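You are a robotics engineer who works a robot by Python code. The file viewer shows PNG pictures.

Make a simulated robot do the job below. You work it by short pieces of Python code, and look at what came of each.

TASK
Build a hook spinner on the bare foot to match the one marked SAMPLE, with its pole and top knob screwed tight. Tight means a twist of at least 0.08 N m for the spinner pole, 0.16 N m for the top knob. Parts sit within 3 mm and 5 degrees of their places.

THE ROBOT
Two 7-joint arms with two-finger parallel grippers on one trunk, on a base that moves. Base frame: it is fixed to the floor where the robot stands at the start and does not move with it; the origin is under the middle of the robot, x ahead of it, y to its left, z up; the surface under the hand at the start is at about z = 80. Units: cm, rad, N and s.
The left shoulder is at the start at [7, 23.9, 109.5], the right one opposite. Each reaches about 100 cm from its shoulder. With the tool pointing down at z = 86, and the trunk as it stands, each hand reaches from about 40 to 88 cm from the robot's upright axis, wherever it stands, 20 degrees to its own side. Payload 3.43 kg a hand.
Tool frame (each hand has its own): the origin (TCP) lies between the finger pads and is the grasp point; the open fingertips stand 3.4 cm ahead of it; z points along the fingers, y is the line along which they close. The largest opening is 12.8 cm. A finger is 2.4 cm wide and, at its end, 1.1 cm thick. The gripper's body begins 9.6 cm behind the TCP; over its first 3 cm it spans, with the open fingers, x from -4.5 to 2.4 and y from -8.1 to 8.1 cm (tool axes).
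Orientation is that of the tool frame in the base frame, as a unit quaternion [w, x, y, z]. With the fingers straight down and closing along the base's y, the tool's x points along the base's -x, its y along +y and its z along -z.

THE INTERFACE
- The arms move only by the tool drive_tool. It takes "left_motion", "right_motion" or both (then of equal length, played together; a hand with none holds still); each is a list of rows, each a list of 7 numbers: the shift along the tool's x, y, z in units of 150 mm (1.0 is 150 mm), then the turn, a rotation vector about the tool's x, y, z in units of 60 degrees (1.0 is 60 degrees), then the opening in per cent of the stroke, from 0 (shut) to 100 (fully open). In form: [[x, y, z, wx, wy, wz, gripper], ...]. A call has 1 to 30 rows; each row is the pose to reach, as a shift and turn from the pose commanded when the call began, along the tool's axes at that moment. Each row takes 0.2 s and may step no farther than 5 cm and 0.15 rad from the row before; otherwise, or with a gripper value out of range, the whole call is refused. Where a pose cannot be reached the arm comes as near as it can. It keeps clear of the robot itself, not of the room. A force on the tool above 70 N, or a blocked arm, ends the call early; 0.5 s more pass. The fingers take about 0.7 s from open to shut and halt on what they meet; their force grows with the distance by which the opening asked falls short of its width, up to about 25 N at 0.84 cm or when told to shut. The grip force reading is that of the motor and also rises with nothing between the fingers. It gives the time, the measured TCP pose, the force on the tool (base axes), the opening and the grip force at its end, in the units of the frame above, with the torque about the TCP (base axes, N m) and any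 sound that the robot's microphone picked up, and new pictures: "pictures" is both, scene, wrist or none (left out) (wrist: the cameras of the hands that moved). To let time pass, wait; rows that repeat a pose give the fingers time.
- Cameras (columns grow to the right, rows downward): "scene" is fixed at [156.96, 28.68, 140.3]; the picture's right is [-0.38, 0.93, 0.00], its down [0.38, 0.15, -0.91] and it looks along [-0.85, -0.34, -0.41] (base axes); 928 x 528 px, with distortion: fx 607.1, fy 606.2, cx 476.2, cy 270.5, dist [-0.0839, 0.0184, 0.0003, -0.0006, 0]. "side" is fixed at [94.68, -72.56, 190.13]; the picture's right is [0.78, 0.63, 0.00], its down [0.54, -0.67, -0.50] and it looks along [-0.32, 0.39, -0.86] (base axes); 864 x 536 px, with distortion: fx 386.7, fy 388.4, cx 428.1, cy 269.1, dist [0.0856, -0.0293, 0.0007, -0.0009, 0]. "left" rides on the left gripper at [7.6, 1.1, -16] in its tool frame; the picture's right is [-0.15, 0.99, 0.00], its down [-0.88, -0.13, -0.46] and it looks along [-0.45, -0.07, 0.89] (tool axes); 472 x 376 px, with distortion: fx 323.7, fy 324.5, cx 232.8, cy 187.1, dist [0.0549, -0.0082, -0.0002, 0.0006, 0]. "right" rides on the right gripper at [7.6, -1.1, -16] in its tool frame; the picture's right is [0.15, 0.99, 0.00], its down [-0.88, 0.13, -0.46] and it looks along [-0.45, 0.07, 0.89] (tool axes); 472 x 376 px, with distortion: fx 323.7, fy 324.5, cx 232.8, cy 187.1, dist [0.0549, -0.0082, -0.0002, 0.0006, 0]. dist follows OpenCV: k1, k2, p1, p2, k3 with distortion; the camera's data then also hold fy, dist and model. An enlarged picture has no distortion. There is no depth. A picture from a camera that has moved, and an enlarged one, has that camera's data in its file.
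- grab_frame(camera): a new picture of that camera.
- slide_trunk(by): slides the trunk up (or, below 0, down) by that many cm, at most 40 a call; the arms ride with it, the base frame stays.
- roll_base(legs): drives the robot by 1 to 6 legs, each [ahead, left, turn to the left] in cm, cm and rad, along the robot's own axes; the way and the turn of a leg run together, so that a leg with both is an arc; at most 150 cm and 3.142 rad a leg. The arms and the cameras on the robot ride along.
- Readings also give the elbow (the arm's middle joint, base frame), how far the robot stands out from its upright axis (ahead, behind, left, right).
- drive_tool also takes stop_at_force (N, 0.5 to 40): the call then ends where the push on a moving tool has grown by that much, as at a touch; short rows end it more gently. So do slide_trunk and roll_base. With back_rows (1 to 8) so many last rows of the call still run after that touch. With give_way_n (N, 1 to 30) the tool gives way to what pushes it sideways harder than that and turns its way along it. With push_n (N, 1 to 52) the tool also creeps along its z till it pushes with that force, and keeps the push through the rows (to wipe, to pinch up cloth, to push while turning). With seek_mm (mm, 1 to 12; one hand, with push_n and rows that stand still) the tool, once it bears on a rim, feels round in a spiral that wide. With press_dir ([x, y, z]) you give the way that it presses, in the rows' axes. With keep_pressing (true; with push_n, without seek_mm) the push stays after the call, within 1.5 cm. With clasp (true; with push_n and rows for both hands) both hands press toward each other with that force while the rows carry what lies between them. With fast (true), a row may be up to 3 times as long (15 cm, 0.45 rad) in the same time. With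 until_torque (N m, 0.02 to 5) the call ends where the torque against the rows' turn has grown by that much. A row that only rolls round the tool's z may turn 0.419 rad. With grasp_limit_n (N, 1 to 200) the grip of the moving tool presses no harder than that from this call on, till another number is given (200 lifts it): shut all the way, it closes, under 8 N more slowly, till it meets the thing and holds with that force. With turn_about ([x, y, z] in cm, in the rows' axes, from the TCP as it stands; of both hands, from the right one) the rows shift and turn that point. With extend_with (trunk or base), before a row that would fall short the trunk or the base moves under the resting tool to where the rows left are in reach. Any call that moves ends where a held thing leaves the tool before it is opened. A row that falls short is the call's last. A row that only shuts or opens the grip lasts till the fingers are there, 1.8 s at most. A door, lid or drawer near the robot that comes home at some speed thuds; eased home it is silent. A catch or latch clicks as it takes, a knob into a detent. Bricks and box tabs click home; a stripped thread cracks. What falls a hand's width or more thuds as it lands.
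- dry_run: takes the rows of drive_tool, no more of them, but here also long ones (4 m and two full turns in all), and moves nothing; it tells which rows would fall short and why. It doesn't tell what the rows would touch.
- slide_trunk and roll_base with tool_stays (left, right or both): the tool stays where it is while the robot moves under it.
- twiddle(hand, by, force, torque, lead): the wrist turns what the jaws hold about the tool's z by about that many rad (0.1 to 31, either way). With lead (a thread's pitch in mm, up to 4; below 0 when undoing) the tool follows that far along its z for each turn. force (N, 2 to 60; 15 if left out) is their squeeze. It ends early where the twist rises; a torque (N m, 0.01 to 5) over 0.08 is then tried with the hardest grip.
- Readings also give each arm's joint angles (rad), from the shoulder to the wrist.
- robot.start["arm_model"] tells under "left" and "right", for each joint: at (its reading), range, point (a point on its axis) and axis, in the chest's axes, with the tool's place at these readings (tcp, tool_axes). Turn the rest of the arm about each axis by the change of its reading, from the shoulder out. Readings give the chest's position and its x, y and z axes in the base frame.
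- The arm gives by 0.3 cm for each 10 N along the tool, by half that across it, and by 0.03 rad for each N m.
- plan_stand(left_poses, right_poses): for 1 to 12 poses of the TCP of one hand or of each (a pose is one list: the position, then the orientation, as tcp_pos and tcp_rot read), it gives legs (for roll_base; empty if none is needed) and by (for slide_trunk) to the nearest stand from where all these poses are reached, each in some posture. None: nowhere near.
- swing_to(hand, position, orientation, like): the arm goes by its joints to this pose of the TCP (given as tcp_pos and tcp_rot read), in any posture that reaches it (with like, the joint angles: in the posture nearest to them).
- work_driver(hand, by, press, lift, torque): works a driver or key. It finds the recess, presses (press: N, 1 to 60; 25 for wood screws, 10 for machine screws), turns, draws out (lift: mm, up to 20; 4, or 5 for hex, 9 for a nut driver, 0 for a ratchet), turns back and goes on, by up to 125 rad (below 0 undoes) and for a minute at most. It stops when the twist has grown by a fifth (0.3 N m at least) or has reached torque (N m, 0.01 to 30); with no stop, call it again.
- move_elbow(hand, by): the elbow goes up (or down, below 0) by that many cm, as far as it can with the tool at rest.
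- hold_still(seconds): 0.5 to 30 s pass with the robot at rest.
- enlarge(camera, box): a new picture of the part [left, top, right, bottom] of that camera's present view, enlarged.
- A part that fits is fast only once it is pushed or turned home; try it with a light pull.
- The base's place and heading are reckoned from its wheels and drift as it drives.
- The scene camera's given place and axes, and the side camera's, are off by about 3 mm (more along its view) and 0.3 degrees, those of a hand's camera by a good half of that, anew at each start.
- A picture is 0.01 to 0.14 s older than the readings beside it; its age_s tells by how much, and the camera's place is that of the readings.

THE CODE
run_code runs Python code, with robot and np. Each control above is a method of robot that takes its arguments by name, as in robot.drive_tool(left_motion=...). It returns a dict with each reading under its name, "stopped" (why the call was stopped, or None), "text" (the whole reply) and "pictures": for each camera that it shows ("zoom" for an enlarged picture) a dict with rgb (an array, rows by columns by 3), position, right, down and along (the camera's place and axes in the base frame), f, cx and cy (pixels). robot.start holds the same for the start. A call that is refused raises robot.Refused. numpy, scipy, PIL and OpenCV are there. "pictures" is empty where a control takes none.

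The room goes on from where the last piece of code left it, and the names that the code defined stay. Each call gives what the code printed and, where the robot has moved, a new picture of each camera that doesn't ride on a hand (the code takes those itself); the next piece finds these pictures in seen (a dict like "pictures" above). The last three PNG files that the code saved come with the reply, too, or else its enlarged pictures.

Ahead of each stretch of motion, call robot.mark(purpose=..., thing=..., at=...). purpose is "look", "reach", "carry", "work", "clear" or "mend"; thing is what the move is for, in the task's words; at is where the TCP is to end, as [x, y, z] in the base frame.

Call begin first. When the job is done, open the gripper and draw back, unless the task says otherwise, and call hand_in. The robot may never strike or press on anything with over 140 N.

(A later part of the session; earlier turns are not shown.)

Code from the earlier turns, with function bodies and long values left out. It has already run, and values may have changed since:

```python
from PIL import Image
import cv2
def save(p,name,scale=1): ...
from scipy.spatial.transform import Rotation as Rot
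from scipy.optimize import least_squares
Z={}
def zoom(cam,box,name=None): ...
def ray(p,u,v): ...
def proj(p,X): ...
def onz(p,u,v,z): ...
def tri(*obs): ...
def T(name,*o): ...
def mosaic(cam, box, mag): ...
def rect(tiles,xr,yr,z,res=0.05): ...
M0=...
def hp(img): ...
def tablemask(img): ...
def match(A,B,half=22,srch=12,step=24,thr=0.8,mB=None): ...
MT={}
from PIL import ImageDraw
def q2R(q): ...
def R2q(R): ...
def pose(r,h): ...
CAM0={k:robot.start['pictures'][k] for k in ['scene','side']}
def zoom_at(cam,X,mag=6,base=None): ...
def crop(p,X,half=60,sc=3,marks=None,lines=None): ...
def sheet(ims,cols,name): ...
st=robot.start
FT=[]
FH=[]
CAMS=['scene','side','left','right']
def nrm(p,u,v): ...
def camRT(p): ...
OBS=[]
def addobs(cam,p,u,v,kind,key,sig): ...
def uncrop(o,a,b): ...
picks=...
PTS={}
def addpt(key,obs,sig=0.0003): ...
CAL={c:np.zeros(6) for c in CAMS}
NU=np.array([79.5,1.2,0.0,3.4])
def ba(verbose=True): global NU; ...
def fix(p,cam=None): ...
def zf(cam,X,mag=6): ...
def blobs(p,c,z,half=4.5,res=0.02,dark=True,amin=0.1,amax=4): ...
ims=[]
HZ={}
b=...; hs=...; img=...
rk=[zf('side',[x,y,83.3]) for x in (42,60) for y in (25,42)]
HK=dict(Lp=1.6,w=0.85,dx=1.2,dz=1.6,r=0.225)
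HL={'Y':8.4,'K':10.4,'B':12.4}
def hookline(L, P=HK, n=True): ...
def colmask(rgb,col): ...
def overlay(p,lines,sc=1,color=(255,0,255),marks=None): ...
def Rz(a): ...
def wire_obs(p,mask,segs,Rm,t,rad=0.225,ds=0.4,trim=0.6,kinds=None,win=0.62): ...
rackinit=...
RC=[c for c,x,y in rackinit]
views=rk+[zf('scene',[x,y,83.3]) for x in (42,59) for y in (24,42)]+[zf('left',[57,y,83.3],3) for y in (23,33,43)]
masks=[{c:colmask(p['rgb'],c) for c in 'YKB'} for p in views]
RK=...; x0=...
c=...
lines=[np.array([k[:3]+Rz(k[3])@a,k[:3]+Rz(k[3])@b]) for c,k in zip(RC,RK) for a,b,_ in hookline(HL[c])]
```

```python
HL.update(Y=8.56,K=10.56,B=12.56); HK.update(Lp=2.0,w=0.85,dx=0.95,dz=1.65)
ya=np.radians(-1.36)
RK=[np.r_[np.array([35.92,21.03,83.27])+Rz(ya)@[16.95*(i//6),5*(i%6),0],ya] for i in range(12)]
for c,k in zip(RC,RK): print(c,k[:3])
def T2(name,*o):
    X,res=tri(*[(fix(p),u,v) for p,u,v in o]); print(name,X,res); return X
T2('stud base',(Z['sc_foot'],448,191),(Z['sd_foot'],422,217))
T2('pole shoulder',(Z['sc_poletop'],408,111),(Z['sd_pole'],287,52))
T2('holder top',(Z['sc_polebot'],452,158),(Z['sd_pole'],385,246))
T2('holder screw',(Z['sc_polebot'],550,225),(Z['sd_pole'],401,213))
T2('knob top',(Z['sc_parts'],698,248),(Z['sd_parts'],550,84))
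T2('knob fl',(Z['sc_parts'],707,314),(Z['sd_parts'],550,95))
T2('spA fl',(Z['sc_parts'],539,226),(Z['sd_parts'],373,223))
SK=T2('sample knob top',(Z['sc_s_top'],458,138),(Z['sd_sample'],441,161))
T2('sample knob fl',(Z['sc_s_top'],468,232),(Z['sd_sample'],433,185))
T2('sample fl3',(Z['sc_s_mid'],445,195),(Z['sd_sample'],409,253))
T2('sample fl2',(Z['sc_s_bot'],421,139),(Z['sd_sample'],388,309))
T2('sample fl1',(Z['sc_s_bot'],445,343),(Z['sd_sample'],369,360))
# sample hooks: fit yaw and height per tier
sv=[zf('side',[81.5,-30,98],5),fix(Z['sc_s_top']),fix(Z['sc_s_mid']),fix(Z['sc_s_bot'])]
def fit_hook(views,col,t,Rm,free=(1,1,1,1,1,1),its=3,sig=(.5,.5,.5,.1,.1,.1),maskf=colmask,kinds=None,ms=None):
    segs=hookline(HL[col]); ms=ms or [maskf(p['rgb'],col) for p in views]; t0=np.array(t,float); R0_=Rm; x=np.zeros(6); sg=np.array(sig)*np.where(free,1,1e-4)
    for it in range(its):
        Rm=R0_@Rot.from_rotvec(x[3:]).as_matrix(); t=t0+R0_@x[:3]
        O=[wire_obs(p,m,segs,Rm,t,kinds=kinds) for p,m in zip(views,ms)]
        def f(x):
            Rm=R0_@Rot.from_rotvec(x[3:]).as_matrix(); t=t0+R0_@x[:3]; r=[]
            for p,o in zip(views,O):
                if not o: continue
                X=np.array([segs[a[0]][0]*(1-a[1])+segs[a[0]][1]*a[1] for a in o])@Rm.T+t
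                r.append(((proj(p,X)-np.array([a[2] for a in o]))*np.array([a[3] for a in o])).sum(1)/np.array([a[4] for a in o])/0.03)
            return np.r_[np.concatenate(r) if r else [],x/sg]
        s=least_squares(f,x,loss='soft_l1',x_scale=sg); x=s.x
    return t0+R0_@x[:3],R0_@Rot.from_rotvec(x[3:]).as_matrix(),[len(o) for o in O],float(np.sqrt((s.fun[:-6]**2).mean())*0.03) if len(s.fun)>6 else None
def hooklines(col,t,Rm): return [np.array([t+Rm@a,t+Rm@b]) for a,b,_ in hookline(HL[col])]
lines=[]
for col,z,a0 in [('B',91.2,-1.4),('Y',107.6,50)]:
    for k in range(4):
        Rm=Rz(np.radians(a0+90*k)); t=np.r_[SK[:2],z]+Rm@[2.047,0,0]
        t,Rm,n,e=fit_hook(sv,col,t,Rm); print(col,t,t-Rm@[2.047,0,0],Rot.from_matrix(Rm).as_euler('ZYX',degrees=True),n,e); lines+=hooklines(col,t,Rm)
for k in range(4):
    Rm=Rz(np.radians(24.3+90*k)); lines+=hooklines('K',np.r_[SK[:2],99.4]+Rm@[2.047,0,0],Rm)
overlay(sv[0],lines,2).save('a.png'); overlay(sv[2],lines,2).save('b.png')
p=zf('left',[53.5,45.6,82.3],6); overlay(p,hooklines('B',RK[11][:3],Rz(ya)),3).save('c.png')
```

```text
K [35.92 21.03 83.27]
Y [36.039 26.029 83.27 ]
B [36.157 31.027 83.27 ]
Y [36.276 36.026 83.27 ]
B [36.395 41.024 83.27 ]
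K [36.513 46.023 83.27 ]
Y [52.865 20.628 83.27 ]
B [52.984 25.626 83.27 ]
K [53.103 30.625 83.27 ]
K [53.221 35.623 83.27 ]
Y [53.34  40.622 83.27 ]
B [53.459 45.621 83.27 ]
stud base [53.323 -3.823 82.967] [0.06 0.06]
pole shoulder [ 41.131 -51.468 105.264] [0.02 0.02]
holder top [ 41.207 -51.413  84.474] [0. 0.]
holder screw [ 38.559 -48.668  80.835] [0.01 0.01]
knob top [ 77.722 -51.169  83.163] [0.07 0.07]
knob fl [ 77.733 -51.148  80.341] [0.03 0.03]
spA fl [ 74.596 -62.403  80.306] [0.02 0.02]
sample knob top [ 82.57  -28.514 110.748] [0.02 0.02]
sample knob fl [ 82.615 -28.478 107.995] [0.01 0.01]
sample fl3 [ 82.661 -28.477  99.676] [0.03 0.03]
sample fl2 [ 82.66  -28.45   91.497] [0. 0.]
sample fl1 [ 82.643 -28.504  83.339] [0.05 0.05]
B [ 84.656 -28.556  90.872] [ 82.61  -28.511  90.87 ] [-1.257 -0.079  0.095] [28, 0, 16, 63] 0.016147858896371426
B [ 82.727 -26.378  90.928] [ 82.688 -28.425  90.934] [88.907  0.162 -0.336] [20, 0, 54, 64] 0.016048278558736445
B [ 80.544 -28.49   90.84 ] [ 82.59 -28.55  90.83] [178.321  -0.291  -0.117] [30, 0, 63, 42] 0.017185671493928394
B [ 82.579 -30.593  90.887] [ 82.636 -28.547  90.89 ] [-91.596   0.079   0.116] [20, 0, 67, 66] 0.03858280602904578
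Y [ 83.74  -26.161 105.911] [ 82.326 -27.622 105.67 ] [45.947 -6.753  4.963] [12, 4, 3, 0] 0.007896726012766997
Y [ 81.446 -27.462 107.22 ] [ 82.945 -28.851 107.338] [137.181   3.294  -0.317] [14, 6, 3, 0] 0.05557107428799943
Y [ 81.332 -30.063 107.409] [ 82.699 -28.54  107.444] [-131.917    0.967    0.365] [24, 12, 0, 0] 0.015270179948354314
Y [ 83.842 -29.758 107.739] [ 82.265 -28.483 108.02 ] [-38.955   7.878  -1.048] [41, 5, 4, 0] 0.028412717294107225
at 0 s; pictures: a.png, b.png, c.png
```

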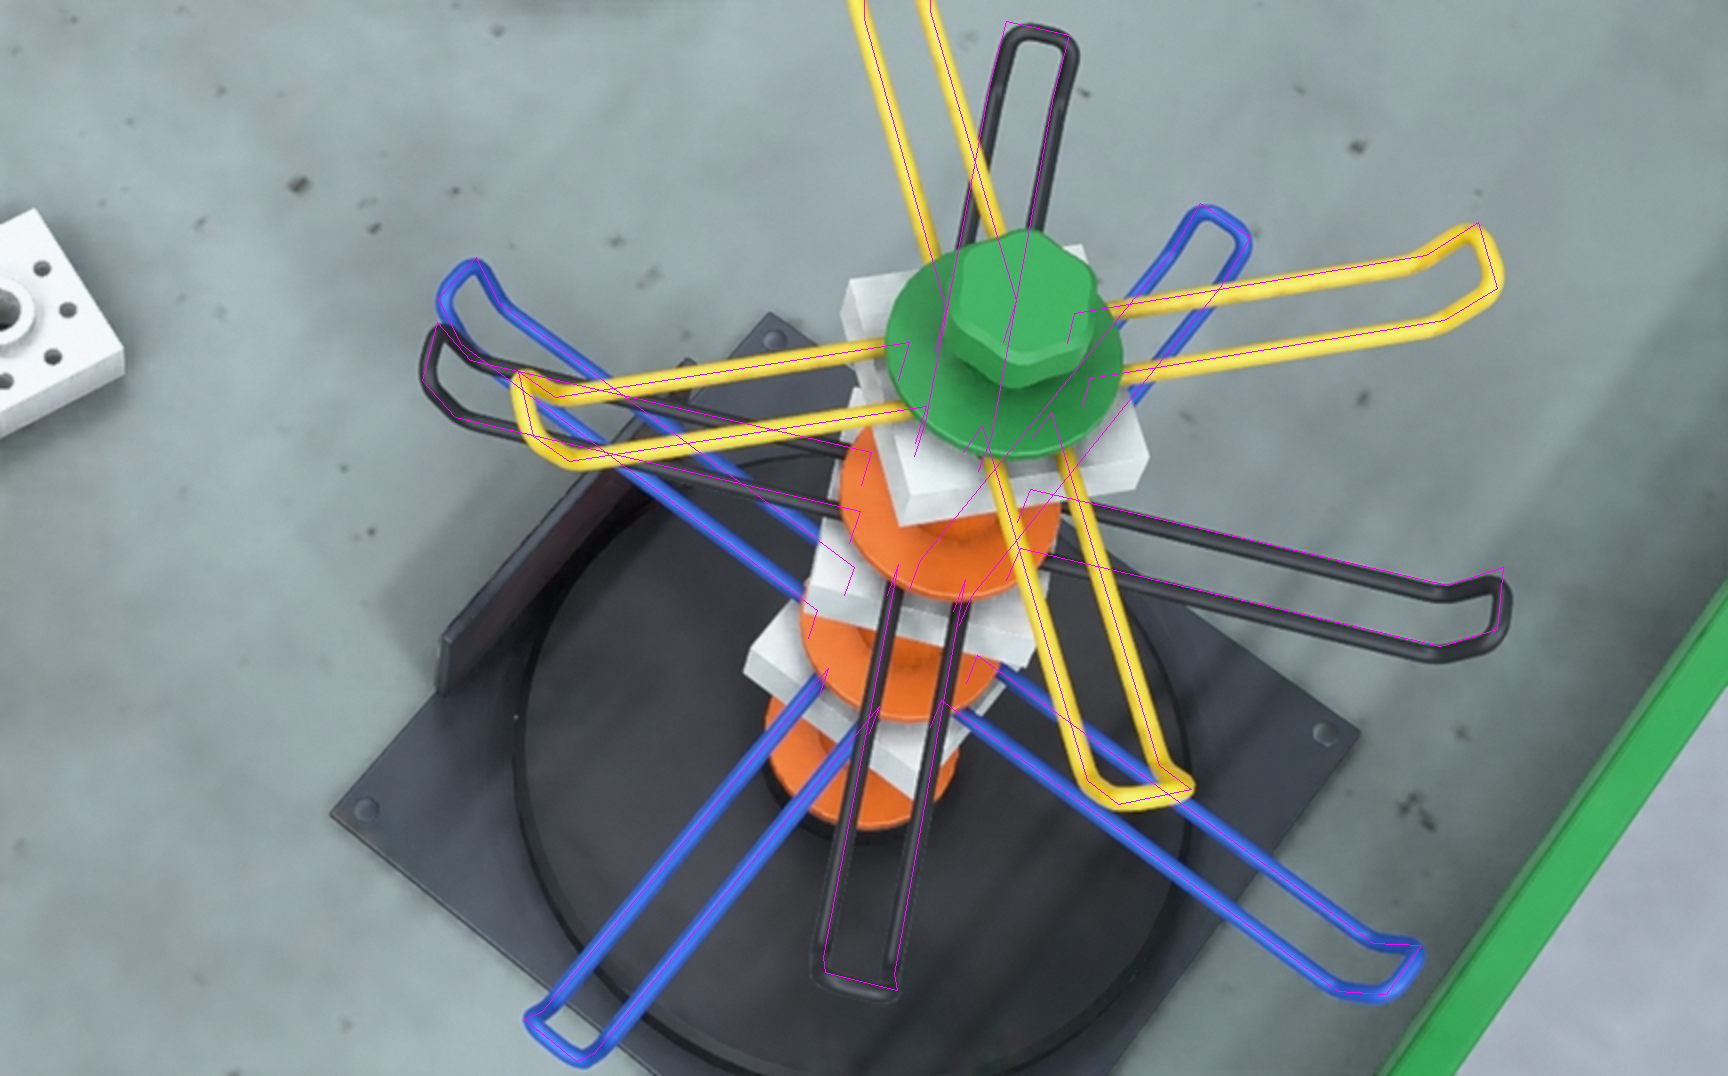

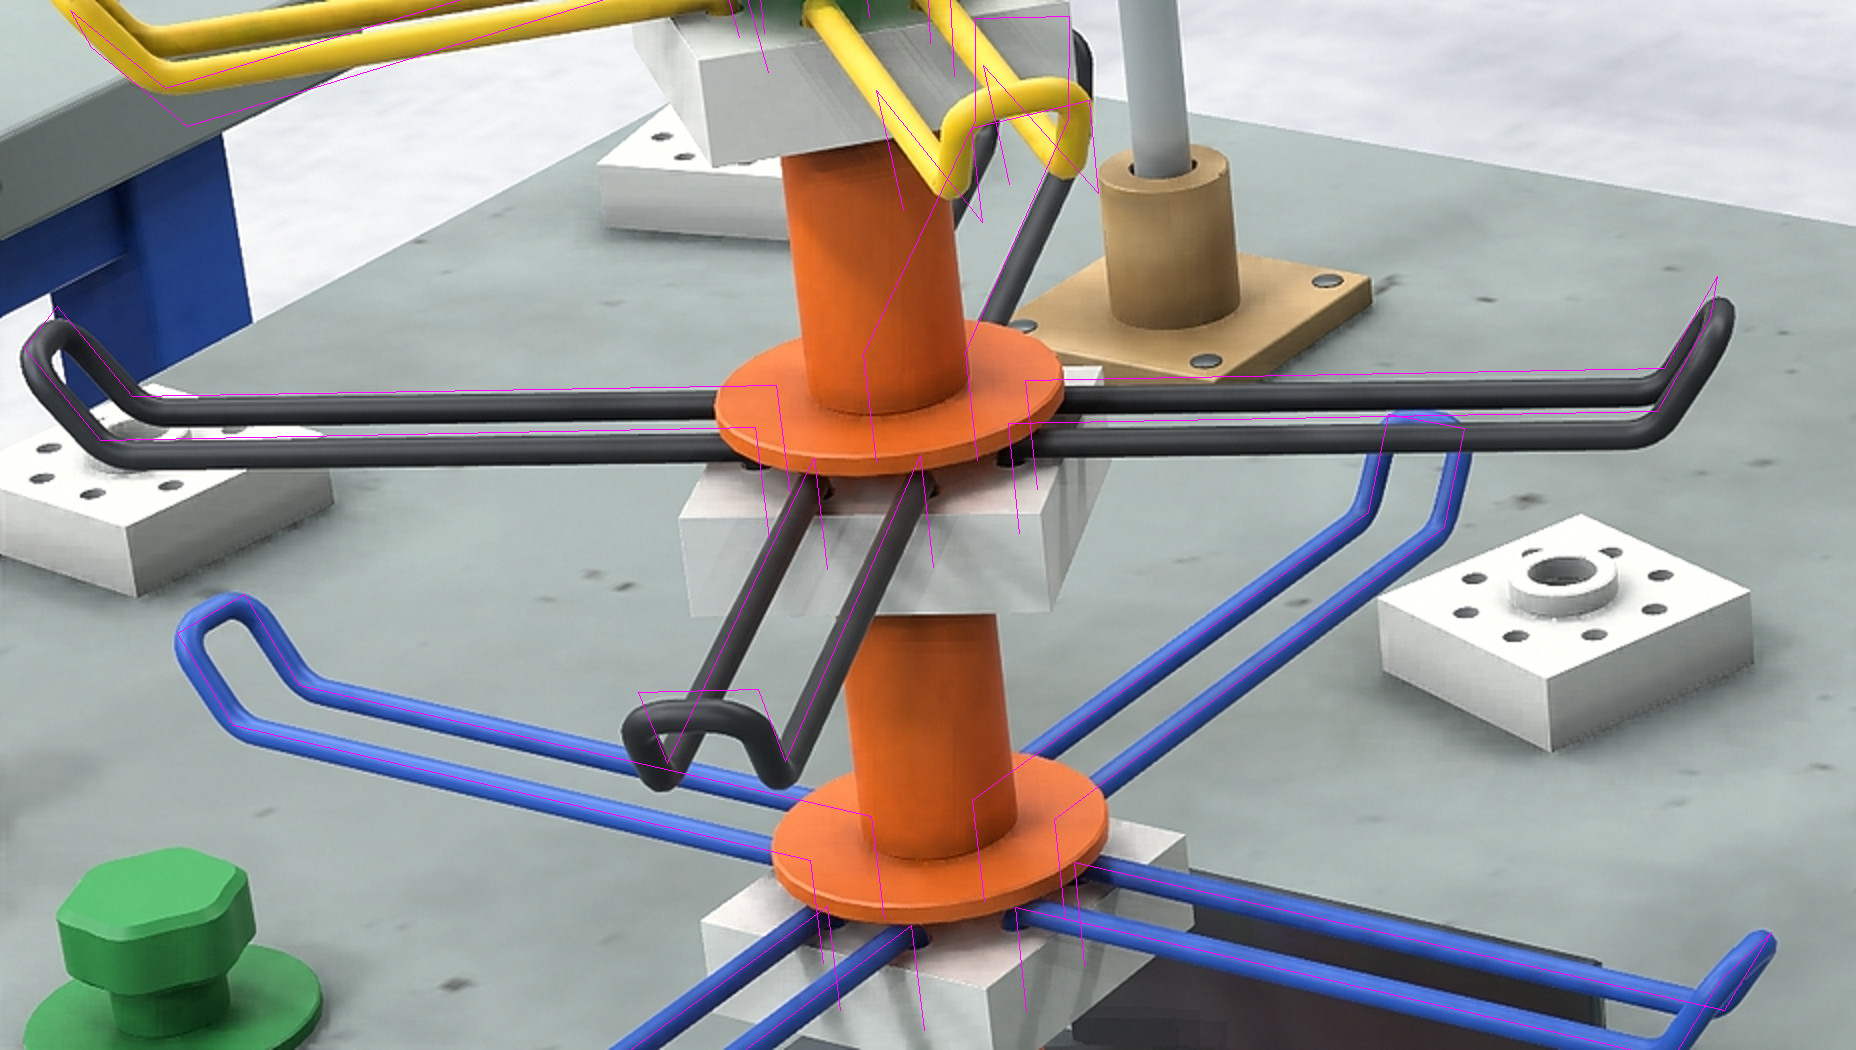

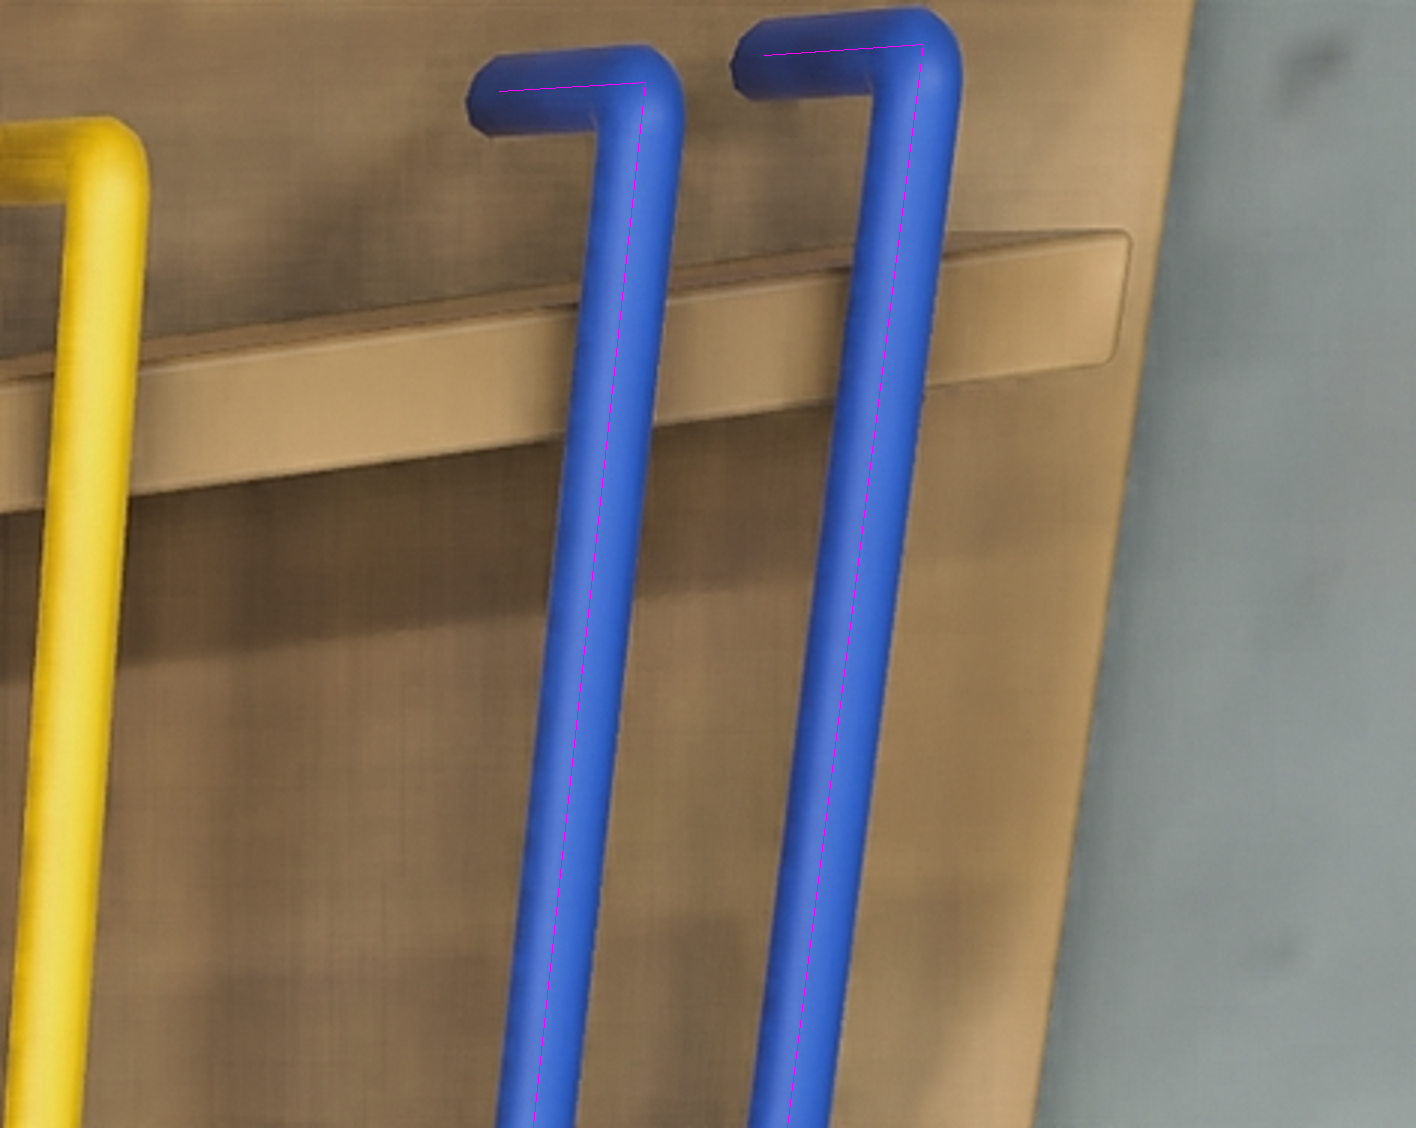

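```python
AM=robot.start['arm_model']
def fk(h,q,chest=None):
    m=AM[h]; Rm=np.eye(3); t=np.zeros(3); pts=[]; axs=[]
    for i in range(7):
        p=np.array(m['point'][i]); a=np.array(m['axis'][i]); a=a/np.linalg.norm(a)
        pts.append(Rm@p+t); axs.append(Rm@a)
        Ri=Rot.from_rotvec(a*(q[i]-m['at'][i])).as_matrix()
        t=t+Rm@(p-Ri@p); Rm=Rm@Ri
    P=Rm@m['tcp']+t; Rt=Rm@np.array(m['tool_axes']).T
    if chest is not None:
        c,Rc=chest; return c+Rc@P,Rc@Rt,np.array(pts)@Rc.T+c,np.array(axs)@Rc.T
    return P,Rt,np.array(pts),np.array(axs)
def chest_of(r): return np.array(r['chest position']),np.array(r['chest axes']).T
CH0=chest_of(st)
for h in ('left','right'):
    P,Rt,pts,ax=fk(h,st[h+'_joint angles'],CH0); print(P,st[h+'_tcp_pos'],pts[3],st[h+'_elbow'],Rt.round(3).tolist())
def ik(h,P,Rt,q0,chest,its=80,marg=0.03):
    q=np.array(q0,float); rg=np.array(AM[h]['range']); lo,hi=rg[:,0]+marg,rg[:,1]-marg; q=np.clip(q,lo,hi)
    for it in range(its):
        p,Rm,pts,ax=fk(h,q,chest); e=np.r_[(P-p)/30,Rot.from_matrix(Rt@Rm.T).as_rotvec()]
        if np.linalg.norm(e)<1e-4: break
        J=np.r_[np.cross(ax,p-pts).T/30,ax.T]; fr=np.ones(7)
        for k in range(3):
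            Jf=J*fr; dq=Jf.T@np.linalg.solve(Jf@Jf.T+1e-3*np.eye(6),e)
            bad=((q<=lo)&(dq<0))|((q>=hi)&(dq>0))
            if not bad.any(): break
            fr[bad]=0
        dq*=min(1,0.3/(abs(dq).max()+1e-9)); q=np.clip(q+dq,lo,hi)
    return q,np.linalg.norm(e[:3])*30,np.linalg.norm(e[3:]),pts
def TR(yaw,tilt=0):
    # yaw: heading (deg) of the tool's -x; tilt (deg): fingers lean toward that heading (camera then underneath), below 0 toward the camera side
    D=np.diag([-1.,1,-1]); return Rz(np.radians(yaw))@Rot.from_euler('y',-tilt,degrees=True).as_matrix()@D
def TU(head,tilt):
    # fingers lean toward heading, camera on the upper side
    return TR(head+180,-tilt)
print(TR(0),TU(0,50))
PX=np.array([53.31,-3.81])
def test(dz,dx=0,dy=0):
    ch=(CH0[0]+[dx,dy,dz],CH0[1]); out=[]
    L=[('right','pole',[41.2,-51.4,102.5],TR(0)),('right','pole up',[53.3,-3.8,109],TR(0)),('right','knob',[77.7,-51.2,84],TR(0)),('right','knob up',[53.3,-3.8,115],TR(0))]
    for f,nm in ((TU,'U'),(TR,'R')):
        L+=[('right',nm+'spA',[74.6,-62.4,85],f(-20,55)),('right',nm+'spB',[85.4,-67.5,85],f(-20,55)),('right',nm+'spC',[91.5,-50.2,85],f(28,55)),('right',nm+'hub1',[53.6,-33.4,83],f(24,55)),('right',nm+'hub2',[59.4,-67.7,83],f(-8,55)),('right',nm+'hub3',[37.4,-66.8,83],f(-78.5,55)),('right',nm+'top',[53.3,-3.8,116],f(23,55)),('right',nm+'top0',[53.3,-3.8,113],f(-1,55)),('right',nm+'bot',[53.3,-3.8,88],f(23,55))]
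    L+=[('left','h0',[40.5,21,86],TR(0)),('left','h2t',[40.5,31,86],TR(0,-20)),('left','h11t',[58,45.6,86],TR(0,-20))]
    for a in (0,90,180,270):
        d=np.array([np.cos(np.radians(a)),np.sin(np.radians(a))]); L.append(('left','b%d'%a,np.r_[PX+7.5*d,94],TR(a,-20)))
    for a in (48,138,228,318):
        d=np.array([np.cos(np.radians(a)),np.sin(np.radians(a))]); L.append(('left','y%d'%a,np.r_[PX+6.5*d,114],TR(a)))
    for h,nm,P,Rt in L:
        best=None
        for q7 in (-2,0,2):
            q0=np.array(st[h+'_joint angles']); q0[6]=q7; q0[5]=1.5
            s=ik(h,np.array(P,float),Rt,q0,ch)
            if best is None or s[1]+30*s[2]<best[1]+30*best[2]-0.02: best=s
        print(nm,best[0].round(2),'err %.1f %.2f'%best[1:3],'elbow',best[3][3].round(0))
test(15)
```

```text
[ 58.747  23.956 109.84 ] [59.16, 24.0, 109.68] [ 40.953  48.491 118.389] [41.12, 48.43, 118.46] [[-1.0, -0.001, 0.003], [-0.001, 1.0, 0.001], [-0.003, 0.001, -1.0]]
[ 44.747 -26.137 109.634] [45.33, -26.0, 109.47] [ 35.842 -54.792 117.576] [36.12, -54.65, 117.76] [[-1.0, -0.001, 0.003], [-0.001, 1.0, -0.0], [-0.003, -0.0, -1.0]]
[[-1.  0.  0.]
 [ 0.  1.  0.]
 [ 0.  0. -1.]] [[ 0.643 -0.     0.766]
 [-0.    -1.    -0.   ]
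 [ 0.766  0.    -0.643]]
pole [ 1.42  1.55 -1.37  2.12 -1.55  1.62 -2.57] err 0.0 0.00 elbow [ 11. -67. 124.]
pole up [ 1.72  0.38 -1.53  1.87 -1.42  1.62 -1.65] err 0.0 0.00 elbow [ 47. -37. 130.]
knob [ 1.3   0.39 -0.71  0.11 -2.35  1.39  2.82] err 1.1 0.01 elbow [ 44. -42. 112.]
knob up [ 1.8   0.37 -1.48  1.82 -1.32  1.68 -1.67] err 0.0 0.00 elbow [ 47. -37. 134.]
UspA [ 0.94  1.09 -1.34  1.34 -2.81  0.58  1.33] err 0.0 0.00 elbow [ 26. -61. 112.]
UspB [ 1.11  0.76 -1.37  0.58 -2.07  0.3   0.49] err 0.0 0.00 elbow [ 37. -51. 110.]
UspC [ 1.17  0.46 -0.93  0.06 -0.98  0.88 -1.49] err 5.0 0.03 elbow [ 41. -45. 109.]
Uhub1 [ 0.04  1.13 -0.59  2.12 -2.81  0.53  0.71] err 0.0 0.00 elbow [ 10. -62. 105.]
Uhub2 [ 0.11  1.34 -0.61  1.54 -2.83  0.25  1.15] err 0.0 0.00 elbow [ 11. -65. 113.]
Uhub3 [ 1.34  1.38 -2.23  2.07 -2.8   1.6   2.54] err 0.0 0.00 elbow [ 17. -66. 120.]
Utop [ 1.44  0.51 -1.23  2.48 -2.39  1.72  1.36] err 0.3 0.01 elbow [ 46. -42. 121.]
Utop0 [ 1.7   0.31 -1.62  2.42 -2.35  1.96  2.  ] err 0.0 0.00 elbow [ 48. -34. 130.]
Ubot [-0.11 -0.37  0.03  2.26 -2.83  1.31 -0.66] err 2.2 0.15 elbow [ 6. -9. 84.]
RspA [ 0.99  1.09 -1.41  1.34 -2.82  0.57 -1.77] err 0.0 0.00 elbow [ 26. -61. 112.]
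RspB [ 1.13  0.76 -1.45  0.58 -2.04  0.28 -2.62] err 0.0 0.00 elbow [ 37. -51. 111.]
RspC [ 1.38  0.55 -2.52  0.42 -2.5  -0.69 -1.69] err 4.5 0.03 elbow [ 43. -42. 110.]
Rhub1 [ 0.04  1.13 -0.6   2.12 -2.82  0.53 -2.43] err 0.0 0.00 elbow [ 10. -62. 105.]
Rhub2 [ 0.1   1.34 -0.6   1.54 -2.82  0.25 -2.  ] err 0.0 0.00 elbow [ 11. -65. 113.]
Rhub3 [ 1.08  1.4  -1.93  2.07 -2.83  1.63 -0.66] err 0.0 0.00 elbow [ 15. -66. 119.]
Rtop [ 1.64  0.55 -1.45  2.48 -2.36  1.57 -1.63] err 0.3 0.01 elbow [ 45. -44. 128.]
Rtop0 [ 1.77  0.3  -1.69  2.42 -2.31  1.89 -1.08] err 0.0 0.00 elbow [ 48. -34. 132.]
Rbot [ 1.79  0.   -2.54  2.27 -2.83  1.36 -0.68] err 2.3 0.15 elbow [ 49. -22. 131.]
h0 [ 1.27  0.86 -1.72  2.34 -1.97  1.45 -1.62] err 0.0 0.00 elbow [ 36.  54. 115.]
h2t [ 1.24  1.02 -1.63  2.07 -1.58  1.53 -2.09] err 0.0 0.00 elbow [ 31.  59. 116.]
h11t [ 1.3   0.91 -1.57  1.3  -1.54  1.65 -2.75] err 0.0 0.00 elbow [ 35.  56. 117.]
b0 [ 1.46  0.07 -1.61  1.13 -1.35  1.65 -2.08] err 0.0 0.00 elbow [ 50.  24. 120.]
b90 [ 1.4   0.57 -1.58  1.96 -1.67  1.19 -0.19] err 0.0 0.00 elbow [ 44.  44. 118.]
b180 [ 1.19  0.17 -1.46  2.17 -2.21  1.93  1.84] err 0.0 0.00 elbow [ 47.  28. 109.]
b270 [ 1.33 -0.17 -1.48  1.29 -1.87  1.98  2.97] err 1.3 0.04 elbow [ 47.  13. 115.]
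y48 [ 1.8   0.29 -1.53  1.65 -1.34  1.65 -0.94] err 0.0 0.00 elbow [ 48.  33. 134.]
y138 [ 1.88  0.32 -1.57  1.93 -1.26  1.56  0.88] err 0.0 0.00 elbow [ 47.  34. 137.]
y228 [ 1.87  0.11 -1.56  1.74 -1.27  1.56  2.47] err 0.0 0.00 elbow [ 48.  25. 137.]
y318 [ 1.75  0.08 -1.47  1.45 -1.4   1.71 -2.48] err 0.0 0.00 elbow [ 49.  24. 133.]
at 0 s; pictures: none, as the robot has not moved
```

```python
def ik_opt(h,P,Rt,q0,chest,qref=None,its=60,w=None):
    # IK with a pull toward a reference posture and away from limits
    rg=np.array(AM[h]['range']); qref=np.array(st[h+'_joint angles']) if qref is None else qref
    def f(q):
        p,Rm,pts,ax=fk(h,q,chest)
        m=np.minimum(q-rg[:,0],rg[:,1]-q)
        return np.r_[(P-p)*1.0,Rot.from_matrix(Rt@Rm.T).as_rotvec()*30,0.05*(q-qref)*[1,0,1,0,0,0,0],1.0*np.maximum(0,0.35-m)]
    s=least_squares(f,np.clip(q0,rg[:,0]+0.01,rg[:,1]-0.01),bounds=(rg[:,0],rg[:,1]),max_nfev=its)
    q=s.x; m=np.minimum(q-rg[:,0],rg[:,1]-q)
    return q,np.linalg.norm(s.fun[:6]),m.min(),int(m.argmin())+1,fk(h,q,chest)[2][3]
# faster fk
def _rod(a,t):
    K=np.array([[0,-a[2],a[1]],[a[2],0,-a[0]],[-a[1],a[0],0]]); return np.eye(3)+np.sin(t)*K+(1-np.cos(t))*K@K
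_A={h:[np.array(a)/np.linalg.norm(a) for a in AM[h]['axis']] for h in AM}; _P={h:np.array(AM[h]['point']) for h in AM}
def fk(h,q,chest=None):
    m=AM[h]; Rm=np.eye(3); t=np.zeros(3); pts=[]; axs=[]
    for i in range(7):
        p=_P[h][i]; a=_A[h][i]; pts.append(Rm@p+t); axs.append(Rm@a)
        Ri=_rod(a,q[i]-m['at'][i]); t=t+Rm@(p-Ri@p); Rm=Rm@Ri
    P=Rm@m['tcp']+t; Rt=Rm@np.array(m['tool_axes']).T
    if chest is not None:
        c,Rc=chest; return c+Rc@P,Rc@Rt,np.array(pts)@Rc.T+c,np.array(axs)@Rc.T
    return P,Rt,np.array(pts),np.array(axs)
def best(h,P,Rt,ch):
    b=None
    for q7 in (-2,0,2):
        q0=np.array(st[h+'_joint angles']); q0[6]=q7; q0[5]=1.3; q0[4]=-1.7
        s=ik_opt(h,np.array(P,float),Rt,q0,ch)
        if b is None or s[1]-s[2]<b[1]-b[2]-0.01: b=s
    return b
def show(h,nm,P,Rt,ch):
    b=best(h,P,Rt,ch); print(nm,b[0].round(2),'err %.1f marg %.2f j%d'%b[1:4],b[4].round(0))
for dz in (0,10,18):
    ch=(CH0[0]+[0,0,dz],CH0[1]); print('dz',dz)
    for hd in (23,48,70,88):
        for z in (88,115):
            show('right','hd%d z%d'%(hd,z),np.r_[PX,z],TU(hd,45),ch)
```

```text
dz 0
hd23 z88 [ 1.36  0.54 -1.51  2.42 -2.5   1.57  1.42] err 0.0 marg 0.09 j4 [ 45. -43. 102.]
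hd23 z115 [ 1.86  0.5  -1.17  2.22 -1.81  1.66  1.3 ] err 0.0 marg 0.29 j4 [ 44. -42. 122.]
hd48 z88 [ 1.36  0.72 -1.48  2.35 -2.31  1.11  0.9 ] err 0.0 marg 0.16 j4 [ 41. -50. 103.]
hd48 z115 [ 1.79  0.64 -1.13  2.17 -1.63  1.36  0.77] err 0.0 marg 0.35 j4 [ 42. -47. 119.]
hd70 z88 [ 1.37  0.79 -1.46  2.2  -1.88  0.86  0.24] err 0.0 marg 0.31 j4 [ 39. -52. 103.]
hd70 z115 [ 1.76  0.7  -1.15  2.03 -1.34  1.21  0.22] err 0.0 marg 0.48 j4 [ 41. -49. 117.]
hd88 z88 [ 1.37  0.77 -1.45  2.04 -1.45  0.87 -0.36] err 0.0 marg 0.47 j4 [ 39. -52. 103.]
hd88 z115 [ 1.74  0.68 -1.17  1.88 -1.09  1.24 -0.23] err 0.0 marg 0.64 j4 [ 41. -49. 117.]
dz 10
hd23 z88 [ 1.37  0.53 -1.85  2.34 -2.76  1.39  1.6 ] err 0.0 marg 0.10 j5 [ 45. -43. 111.]
hd23 z115 [ 1.66  0.51 -1.25  2.36 -2.03  1.66  1.38] err 0.0 marg 0.15 j4 [ 46. -42. 124.]
hd48 z88 [ 1.03  0.71 -1.4   2.27 -2.52  1.08  0.77] err 0.0 marg 0.24 j4 [ 37. -50. 102.]
hd48 z115 [ 1.64  0.69 -1.25  2.3  -1.85  1.26  0.84] err 0.0 marg 0.21 j4 [ 42. -49. 123.]
hd70 z88 [ 1.22  0.77 -1.57  2.13 -2.07  0.72  0.22] err 0.0 marg 0.38 j4 [ 38. -52. 108.]
hd70 z115 [ 1.62  0.75 -1.26  2.16 -1.52  1.07  0.24] err 0.0 marg 0.36 j4 [ 40. -51. 122.]
hd88 z88 [ 1.24  0.75 -1.54  1.97 -1.55  0.75 -0.46] err 0.0 marg 0.54 j4 [ 39. -51. 109.]
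hd88 z115 [ 1.61  0.73 -1.27  2.   -1.21  1.1  -0.26] err 0.0 marg 0.52 j4 [ 41. -50. 122.]
dz 18
hd23 z88 [ 1.3   0.49 -1.96  2.21 -2.86  1.29  1.64] err 1.3 marg 0.00 j5 [ 44. -42. 116.]
hd23 z115 [ 1.52  0.53 -1.36  2.42 -2.24  1.63  1.41] err 0.0 marg 0.09 j4 [ 46. -43. 126.]
hd48 z88 [ 0.48  0.55 -0.89  2.16 -2.59  1.18  0.29] err 0.0 marg 0.27 j5 [ 26. -44.  95.]
hd48 z115 [ 1.51  0.71 -1.36  2.36 -2.06  1.19  0.88] err 0.0 marg 0.16 j4 [ 41. -50. 126.]
hd70 z88 [ 1.11  0.74 -1.64  2.02 -2.18  0.61  0.19] err 0.0 marg 0.49 j4 [ 37. -51. 112.]
hd70 z115 [ 1.51  0.78 -1.36  2.21 -1.68  0.97  0.25] err 0.0 marg 0.31 j4 [ 40. -52. 126.]
hd88 z88 [ 1.13  0.72 -1.6   1.87 -1.59  0.65 -0.57] err 0.0 marg 0.64 j4 [ 38. -50. 113.]
hd88 z115 [ 1.5   0.76 -1.35  2.04 -1.32  0.99 -0.3 ] err 0.0 marg 0.47 j4 [ 40. -51. 126.]
at 0 s; pictures: none, as the robot has not moved
```

```python
def u(a): return np.array([np.cos(np.radians(a)),np.sin(np.radians(a))])
JOB=[('right','pole',[41.2,-51.4,102.5],TR(0)),('right','poleup',[53.3,-3.8,109],TR(0)),('right','knob',[77.7,-51.2,84],TR(0)),('right','knobup',[53.3,-3.8,115],TR(0)),
('right','spB',[85.4,-67.5,85],TU(-5,50)),('right','spC',[91.5,-50.2,85],TU(28,50)),('right','hub1',[53.6,-33.4,83],TU(24,50)),('right','hub2',[59.4,-67.7,83],TU(-8,50)),('right','hub3a',[37.4,-66.8,83],TU(-78.5,50)),('right','hub3b',[37.4,-66.8,83],TU(11.5,50)),
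('right','t88',[53.3,-3.8,113],TU(88,50)),('right','b88',[53.3,-3.8,91],TU(88,50)),('right','t23',[53.3,-3.8,113],TU(23.5,50)),('right','b23',[53.3,-3.8,99],TU(23.5,50)),('right','t48',[53.3,-3.8,116],TU(48,50)),('right','b48',[53.3,-3.8,88],TU(48,50)),
('left','h0',[40.5,21,86],TR(0)),('left','h11t',[58,45.6,86],TR(0,-15))]
for a in (0,90,180,270): JOB.append(('left','b%d'%a,np.r_[PX+7.5*u(a),94],TR(a,-15)))
for a in (48,138,228,318): JOB.append(('left','y%d'%a,np.r_[PX+6.5*u(a),114],TR(a)))
for d in [(0,-10,10),(4,-9,10),(4,-9,16)]:
    ch=(CH0[0]+d,CH0[1]); print(d)
    for h,nm,P,Rt in JOB: show(h,nm,P,Rt,ch)
```

```text
(0, -10, 10)
pole [ 1.88  1.38 -1.7   2.27 -1.42  1.67 -2.25] err 0.0 marg 0.24 j4 [ 18. -76. 122.]
poleup [ 1.79  0.15 -1.49  1.66 -1.35  1.66 -1.61] err 0.0 marg 0.35 j6 [ 49. -37. 129.]
knob [ 1.41  0.56 -1.6   0.74 -1.58  1.4  -2.96] err 0.0 marg 0.05 j7 [ 44. -54. 113.]
knobup [ 1.93  0.14 -1.52  1.59 -1.22  1.66 -1.67] err 0.0 marg 0.35 j6 [ 47. -37. 135.]
spB [ 1.19  0.88 -1.4   0.96 -1.97  0.47  0.35] err 0.0 marg 0.89 j5 [ 35. -65. 109.]
spC [ 1.22  0.57 -1.27  0.56 -1.17  0.68 -0.88] err 0.0 marg 0.52 j4 [ 43. -55. 107.]
hub1 [ 0.03  0.58 -0.22  2.32 -2.63  1.25  0.19] err 0.0 marg 0.19 j4 [ 11. -57.  83.]
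hub2 [-0.09  1.09 -0.05  1.87 -2.52  0.81  0.61] err 0.0 marg 0.34 j5 [  8. -72.  99.]
hub3a [ 1.49  1.29 -2.26  2.32 -2.61  1.82  2.63] err 0.0 marg 0.19 j6 [ 21. -75. 116.]
hub3b [ 1.07  1.88 -1.95  2.11 -1.01 -0.16 -0.84] err 0.0 marg 0.40 j4 [ -2. -76. 123.]
t88 [ 1.56  0.55 -1.31  1.98 -1.38  0.94 -0.12] err 0.0 marg 0.54 j4 [ 45. -54. 120.]
b88 [ 1.26  0.57 -1.53  1.94 -1.67  0.69 -0.25] err 0.0 marg 0.57 j4 [ 43. -54. 108.]
t23 [ 1.69  0.27 -1.4   2.28 -2.23  1.66  1.54] err 0.0 marg 0.23 j4 [ 49. -42. 125.]
b23 [ 1.74  0.22 -1.91  2.3  -2.53  1.42  1.89] err 0.0 marg 0.21 j4 [ 49. -40. 126.]
t48 [ 1.63  0.44 -1.26  2.24 -2.05  1.31  1.02] err 0.0 marg 0.27 j4 [ 47. -50. 123.]
b48 [ 0.8   0.42 -1.18  2.19 -2.69  1.25  0.65] err 0.0 marg 0.18 j5 [ 37. -49.  92.]
h0 [ 1.34  1.15 -1.63  2.37 -1.84  1.45 -1.9 ] err 0.0 marg 0.14 j4 [ 27.  52. 114.]
h11t [ 1.37  1.04 -1.54  1.24 -1.57  1.66 -2.94] err 0.0 marg 0.06 j7 [ 31.  49. 115.]
b0 [ 1.54  0.33 -1.59  1.42 -1.36  1.66 -2.04] err 0.0 marg 0.35 j6 [ 49.  25. 118.]
b90 [ 1.46  0.76 -1.5   2.03 -1.56  1.35 -0.31] err 0.0 marg 0.49 j4 [ 40.  41. 116.]
b180 [ 1.51  0.44 -1.59  2.33 -1.89  1.66  1.87] err 0.0 marg 0.19 j4 [ 47.  29. 117.]
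b270 [ 1.36  0.12 -1.37  1.64 -1.78  2.01  3.  ] err 2.2 marg 0.00 j6 [ 49.  16. 111.]
y48 [ 1.94  0.5  -1.61  1.72 -1.23  1.66 -1.08] err 0.0 marg 0.35 j6 [ 43.  31. 134.]
y138 [ 1.94  0.55 -1.52  2.01 -1.18  1.66  0.75] err 0.0 marg 0.35 j6 [ 42.  34. 133.]
y228 [ 1.91  0.33 -1.48  1.88 -1.2   1.66  2.41] err 0.0 marg 0.35 j6 [ 46.  25. 134.]
y318 [ 1.92  0.3  -1.58  1.59 -1.24  1.66 -2.57] err 0.0 marg 0.35 j6 [ 46.  23. 134.]
(4, -9, 10)
pole [ 2.04  1.48 -1.84  2.36 -1.4   1.68 -2.25] err 0.0 marg 0.15 j4 [ 18. -75. 122.]
poleup [ 1.79  0.18 -1.47  1.8  -1.33  1.66 -1.5 ] err 0.0 marg 0.35 j6 [ 53. -37. 129.]
knob [ 1.42  0.7  -1.64  1.01 -1.58  1.38 -2.83] err 0.0 marg 0.18 j7 [ 45. -58. 114.]
knobup [ 1.92  0.17 -1.48  1.73 -1.2   1.66 -1.55] err 0.0 marg 0.35 j6 [ 51. -37. 134.]
spB [ 1.18  1.   -1.46  1.14 -2.08  0.46  0.52] err 0.0 marg 0.78 j5 [ 35. -67. 110.]
spC [ 1.2   0.74 -1.36  0.88 -1.24  0.58 -0.68] err 0.0 marg 0.84 j4 [ 43. -60. 108.]
hub1 [-0.1   0.34  0.04  2.41 -2.59  1.4  -0.1 ] err 0.0 marg 0.10 j4 [ 10. -47.  79.]
hub2 [-0.3   1.1   0.13  1.94 -2.51  0.78  0.61] err 0.0 marg 0.35 j5 [  8. -71. 100.]
hub3a [ 1.43  1.39 -2.25  2.39 -2.69  1.83  2.62] err 0.0 marg 0.12 j4 [ 21. -75. 116.]
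hub3b [ 1.14  1.96 -2.05  2.12 -1.48 -0.15 -0.43] err 0.0 marg 0.39 j4 [ -2. -74. 124.]
t88 [ 1.57  0.59 -1.31  2.11 -1.43  0.92 -0.  ] err 0.0 marg 0.40 j4 [ 48. -54. 120.]
b88 [ 1.25  0.61 -1.56  2.08 -1.8   0.68 -0.11] err 0.0 marg 0.44 j4 [ 46. -55. 108.]
t23 [ 1.79  0.26 -1.47  2.39 -2.17  1.66  1.71] err 0.0 marg 0.12 j4 [ 52. -41. 129.]
b23 [ 1.76  0.18 -1.94  2.42 -2.54  1.51  2.  ] err 0.0 marg 0.10 j4 [ 53. -38. 126.]
t48 [ 1.68  0.46 -1.28  2.36 -2.04  1.34  1.14] err 0.0 marg 0.15 j4 [ 50. -49. 125.]
b48 [ 0.69  0.42 -1.13  2.31 -2.74  1.35  0.62] err 0.0 marg 0.12 j5 [ 38. -48.  89.]
h0 [ 1.32  1.16 -1.65  2.49 -1.88  1.46 -1.79] err 0.0 marg 0.02 j4 [ 30.  53. 114.]
h11t [ 1.34  1.13 -1.52  1.43 -1.57  1.65 -2.85] err 0.0 marg 0.16 j7 [ 31.  52. 115.]
b0 [ 1.51  0.35 -1.55  1.57 -1.38  1.66 -1.91] err 0.0 marg 0.35 j6 [ 52.  27. 117.]
b90 [ 1.46  0.77 -1.51  2.15 -1.59  1.34 -0.19] err 0.0 marg 0.36 j4 [ 44.  42. 116.]
b180 [ 1.54  0.38 -1.64  2.41 -1.88  1.66  2.03] err 0.0 marg 0.10 j4 [ 52.  28. 118.]
b270 [ 1.57  0.11 -1.64  1.81 -1.56  1.76 -3.  ] err 0.5 marg 0.00 j7 [ 54.  16. 119.]
y48 [ 1.94  0.51 -1.57  1.84 -1.21  1.66 -0.96] err 0.0 marg 0.35 j6 [ 47.  33. 134.]
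y138 [ 1.93  0.54 -1.46  2.11 -1.15  1.66  0.88] err 0.0 marg 0.35 j6 [ 47.  34. 133.]
y228 [ 1.92  0.31 -1.46  1.97 -1.18  1.64  2.53] err 0.0 marg 0.37 j6 [ 50.  25. 134.]
y318 [ 1.91  0.3  -1.54  1.71 -1.23  1.66 -2.45] err 0.0 marg 0.35 j6 [ 50.  24. 134.]
(4, -9, 16)
pole [ 1.47  1.49 -1.44  2.38 -1.56  1.6  -2.25] err 0.0 marg 0.13 j4 [ 18. -76. 125.]
poleup [ 1.65  0.18 -1.47  1.84 -1.46  1.66 -1.47] err 0.0 marg 0.35 j6 [ 54. -37. 129.]
knob [ 1.35  0.66 -1.66  0.93 -1.58  1.28 -2.87] err 0.0 marg 0.14 j7 [ 46. -57. 117.]
knobup [ 1.79  0.18 -1.47  1.8  -1.33  1.66 -1.5 ] err 0.0 marg 0.35 j6 [ 53. -37. 135.]
spB [ 1.1   0.93 -1.47  1.02 -2.08  0.35  0.51] err 0.0 marg 0.78 j5 [ 36. -66. 113.]
spC [ 1.12  0.66 -1.35  0.72 -1.09  0.55 -0.89] err 0.0 marg 0.69 j4 [ 43. -57. 111.]
hub1 [-0.17  0.15  0.14  2.29 -2.61  1.31 -0.38] err 0.0 marg 0.23 j4 [  7. -40.  83.]
hub2 [-0.23  0.86  0.17  1.84 -2.52  0.8   0.33] err 0.0 marg 0.35 j5 [  8. -66.  98.]
hub3a [ 1.27  1.29 -2.24  2.27 -2.75  1.76  2.73] err 0.0 marg 0.11 j5 [ 24. -74. 119.]
hub3b [ 1.06  1.81 -2.16  2.01 -1.49 -0.35 -0.42] err 0.0 marg 0.41 j3 [  4. -75. 128.]
t88 [ 1.48  0.61 -1.38  2.14 -1.54  0.86 -0.02] err 0.0 marg 0.38 j4 [ 48. -55. 123.]
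b88 [ 1.17  0.6  -1.61  2.01 -1.85  0.61 -0.18] err 0.0 marg 0.51 j4 [ 45. -55. 111.]
t23 [ 1.7   0.25 -1.59  2.42 -2.34  1.66  1.76] err 0.0 marg 0.09 j4 [ 53. -41. 131.]
b23 [ 1.81  0.06 -2.2   2.37 -2.68  1.42  2.23] err 0.0 marg 0.14 j4 [ 53. -33. 134.]
t48 [ 1.55  0.46 -1.34  2.41 -2.21  1.34  1.15] err 0.0 marg 0.11 j4 [ 51. -49. 125.]
b48 [ 0.39  0.33 -0.91  2.22 -2.82  1.29  0.32] err 0.0 marg 0.04 j5 [ 28. -45.  88.]
h0 [ 1.22  1.13 -1.74  2.42 -2.04  1.37 -1.79] err 0.0 marg 0.09 j4 [ 30.  52. 118.]
h11t [ 1.29  1.1  -1.6   1.37 -1.57  1.52 -2.87] err 0.0 marg 0.13 j7 [ 32.  51. 119.]
b0 [ 1.38  0.35 -1.52  1.55 -1.5   1.65 -1.94] err 0.0 marg 0.36 j6 [ 52.  26. 118.]
b90 [ 1.38  0.76 -1.58  2.13 -1.71  1.27 -0.21] err 0.0 marg 0.38 j4 [ 44.  42. 119.]
b180 [ 1.41  0.39 -1.71  2.39 -2.05  1.66  2.01] err 0.0 marg 0.13 j4 [ 51.  28. 118.]
b270 [ 1.6   0.08 -1.84  1.79 -1.57  1.56 -3.  ] err 0.5 marg 0.00 j7 [ 54.  15. 126.]
y48 [ 1.79  0.52 -1.52  1.91 -1.34  1.66 -0.91] err 0.0 marg 0.35 j6 [ 49.  33. 134.]
y138 [ 1.78  0.54 -1.44  2.18 -1.29  1.66  0.93] err 0.0 marg 0.33 j4 [ 48.  34. 134.]
y228 [ 1.84  0.32 -1.52  2.04 -1.29  1.58  2.57] err 0.0 marg 0.43 j6 [ 51.  25. 136.]
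y318 [ 1.77  0.31 -1.5   1.77 -1.36  1.66 -2.4 ] err 0.0 marg 0.35 j6 [ 52.  25. 134.]
at 0 s; pictures: none, as the robot has not moved
```

```python
from scipy.spatial.transform import Slerp
from scipy.ndimage import gaussian_filter1d
S={'r':st}
def upd(r):
    if 'left_tcp_pos' in r: S['r']=r
    return r
def cur(h): return pose(S['r'],h)
def brief(r,hs=('left','right')):
    print('t',r['time_s'],'stopped:',r['stopped'],'chest z',r['chest position'][2])
    for h in hs:
        Rm=q2R(r[h+'_tcp_rot'])
        print(h,r[h+'_tcp_pos'],r[h+'_tcp_rot'],'F',r[h+'_wrist_force'],'T',r[h+'_wrist_torque'],'w',r[h+'_grip_width'],'gf',r[h+'_grip_force'],'q',r[h+'_joint angles'],'el',r[h+'_elbow'])
GR={'left':100.,'right':100.}
def pc(w): return float(np.clip(w/12.8*100,0,100))
def path(start,wps,g0,vmax=4.0,wmax=0.13,blend=2.5,n=None,ease=True,vend=None):
    # wps: (P,R,grip%) ; corners rounded; rotations must be <180 deg apart
    Ps=[np.array(start[0],float)]+[np.array(w[0],float) for w in wps]; Rs=[start[1]]+[w[1] for w in wps]; Gs=[g0]+[w[2] for w in wps]
    c=[max(np.linalg.norm(Ps[i+1]-Ps[i])/vmax,Rot.from_matrix(Rs[i].T@Rs[i+1]).magnitude()/wmax,1e-3) for i in range(len(wps))]
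    T=np.r_[0,np.cumsum(c)]; N=600; t=np.linspace(0,T[-1],N)
    P=np.array([np.interp(t,T,[p[k] for p in Ps]) for k in range(3)]).T; G=np.interp(t,T,Gs)
    Q=Slerp(T,Rot.from_matrix(np.array(Rs)))(t).as_quat()
    for i in range(1,N):
        if Q[i]@Q[i-1]<0: Q[i]*=-1
    sg=blend/vmax/T[-1]*N
    if len(wps)>1 and sg>0.5:
        def sm(A):
            B=np.r_[2*A[0]-A[:0:-1],A,2*A[-1]-A[-2::-1]]; return gaussian_filter1d(B,sg,axis=0,truncate=2.5)[N-1:2*N-1]
        P=sm(P); Q=sm(Q); Q/=np.linalg.norm(Q,axis=1)[:,None]
    if n is None: n=int(np.ceil(T[-1]+(2 if ease else 0)))
    v=np.ones(n)
    if ease and n>=4: v[0]=v[-1]=0.3; v[1]=v[-2]=0.72
    s=np.cumsum(v)/v.sum()*(N-1); ii=np.arange(N)
    out=[]
    for x in s:
        q=np.array([np.interp(x,ii,Q[:,k]) for k in range(4)])
        out.append((np.array([np.interp(x,ii,P[:,k]) for k in range(3)]),Rot.from_quat(q/np.linalg.norm(q)).as_matrix(),float(np.interp(x,ii,G))))
    out[-1]=(Ps[-1],Rs[-1],Gs[-1])
    return out
def rows(start,pts):
    p0,R0_=start
    return [list(map(float,np.r_[R0_.T@(P-p0)/15,Rot.from_matrix(R0_.T@Rm).as_rotvec()/np.radians(60),np.clip(g,0,100)])) for P,Rm,g in pts]
def plan(h,wps,**k): return path(cur(h),wps,GR[h],**k)
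def run(left=None,right=None,**kw):
    a={}
    if left is not None: a['left_motion']=rows(cur('left'),left)
    if right is not None: a['right_motion']=rows(cur('right'),right)
    r=upd(robot.drive_tool(**a,**kw))
    if left is not None: GR['left']=left[-1][2]
    if right is not None: GR['right']=right[-1][2]
    return r
def dry(left=None,right=None):
    a={}
    if left is not None: a['left_motion']=rows(cur('left'),left)
    if right is not None: a['right_motion']=rows(cur('right'),right)
    r=robot.dry_run(**a); print(r['text']); return r
robot.mark(purpose='reach',thing='spinner pole',at=[47.3,-35.0,120.5])
r=upd(robot.slide_trunk(by=11)); brief(r)
r=upd(robot.roll_base(legs=[[2,-9,0]])); print(r['text'])
```

```text
t 1.9 stopped: None chest z 120.43
left [59.3, 24.01, 120.6] [-0.001, -0.001, 1.0, 0.0] F [-0.2, 0.0, -0.6] T [0.01, -0.02, -0.02] w 12.8 gf 0.1 q [1.799, 0.686, -1.253, 1.655, -1.337, 2.007, -2.091] el [41.06, 48.62, 129.6]
right [45.32, -26.08, 120.38] [-0.001, 0.0, 1.0, -0.001] F [-1.3, 1.0, 0.2] T [-0.04, -0.01, 0.03] w 12.8 gf 0.1 q [1.798, 0.867, -1.129, 2.094, -1.101, 2.005, -1.775] el [35.92, -54.76, 128.53]
time_s: 3.8
left_tcp_pos: [61.13, 15.06, 120.69]
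left_tcp_rot: [-0.001, -0.001, 1.0, 0.0]
left_wrist_force: [-0.4, 0.3, -0.7]
left_wrist_torque: [-0.01, 0.01, -0.02]
left_grip_width: 12.8
left_grip_force: 0.1
left_joint angles: [1.799, 0.686, -1.253, 1.655, -1.337, 2.009, -2.091]
left_elbow: [43.0, 39.42, 129.72]
right_tcp_pos: [47.21, -35.11, 120.42]
right_tcp_rot: [-0.001, -0.001, 1.0, -0.001]
right_wrist_force: [0.3, 0.7, -0.4]
right_wrist_torque: [-0.02, 0.0, 0.02]
right_grip_width: 12.8
right_grip_force: 0.1
right_joint angles: [1.799, 0.867, -1.129, 2.094, -1.1, 2.007, -1.775]
right_elbow: [37.77, -63.82, 128.83]
trunk travel left (down, up): [-68.5, 25.5]
robot x, y, heading: [2.37, -9.37, -0.002]
stands out: [64.8, 29.9, 57.0, 62.6]
chest position: [2.46, -9.13, 120.46]
chest axes: [[1.0, 0.0006, -0.0038], [-0.0006, 1.0, -0.0005], [0.0038, 0.0005, 1.0]]
at 4 s; pictures: scene, side
```

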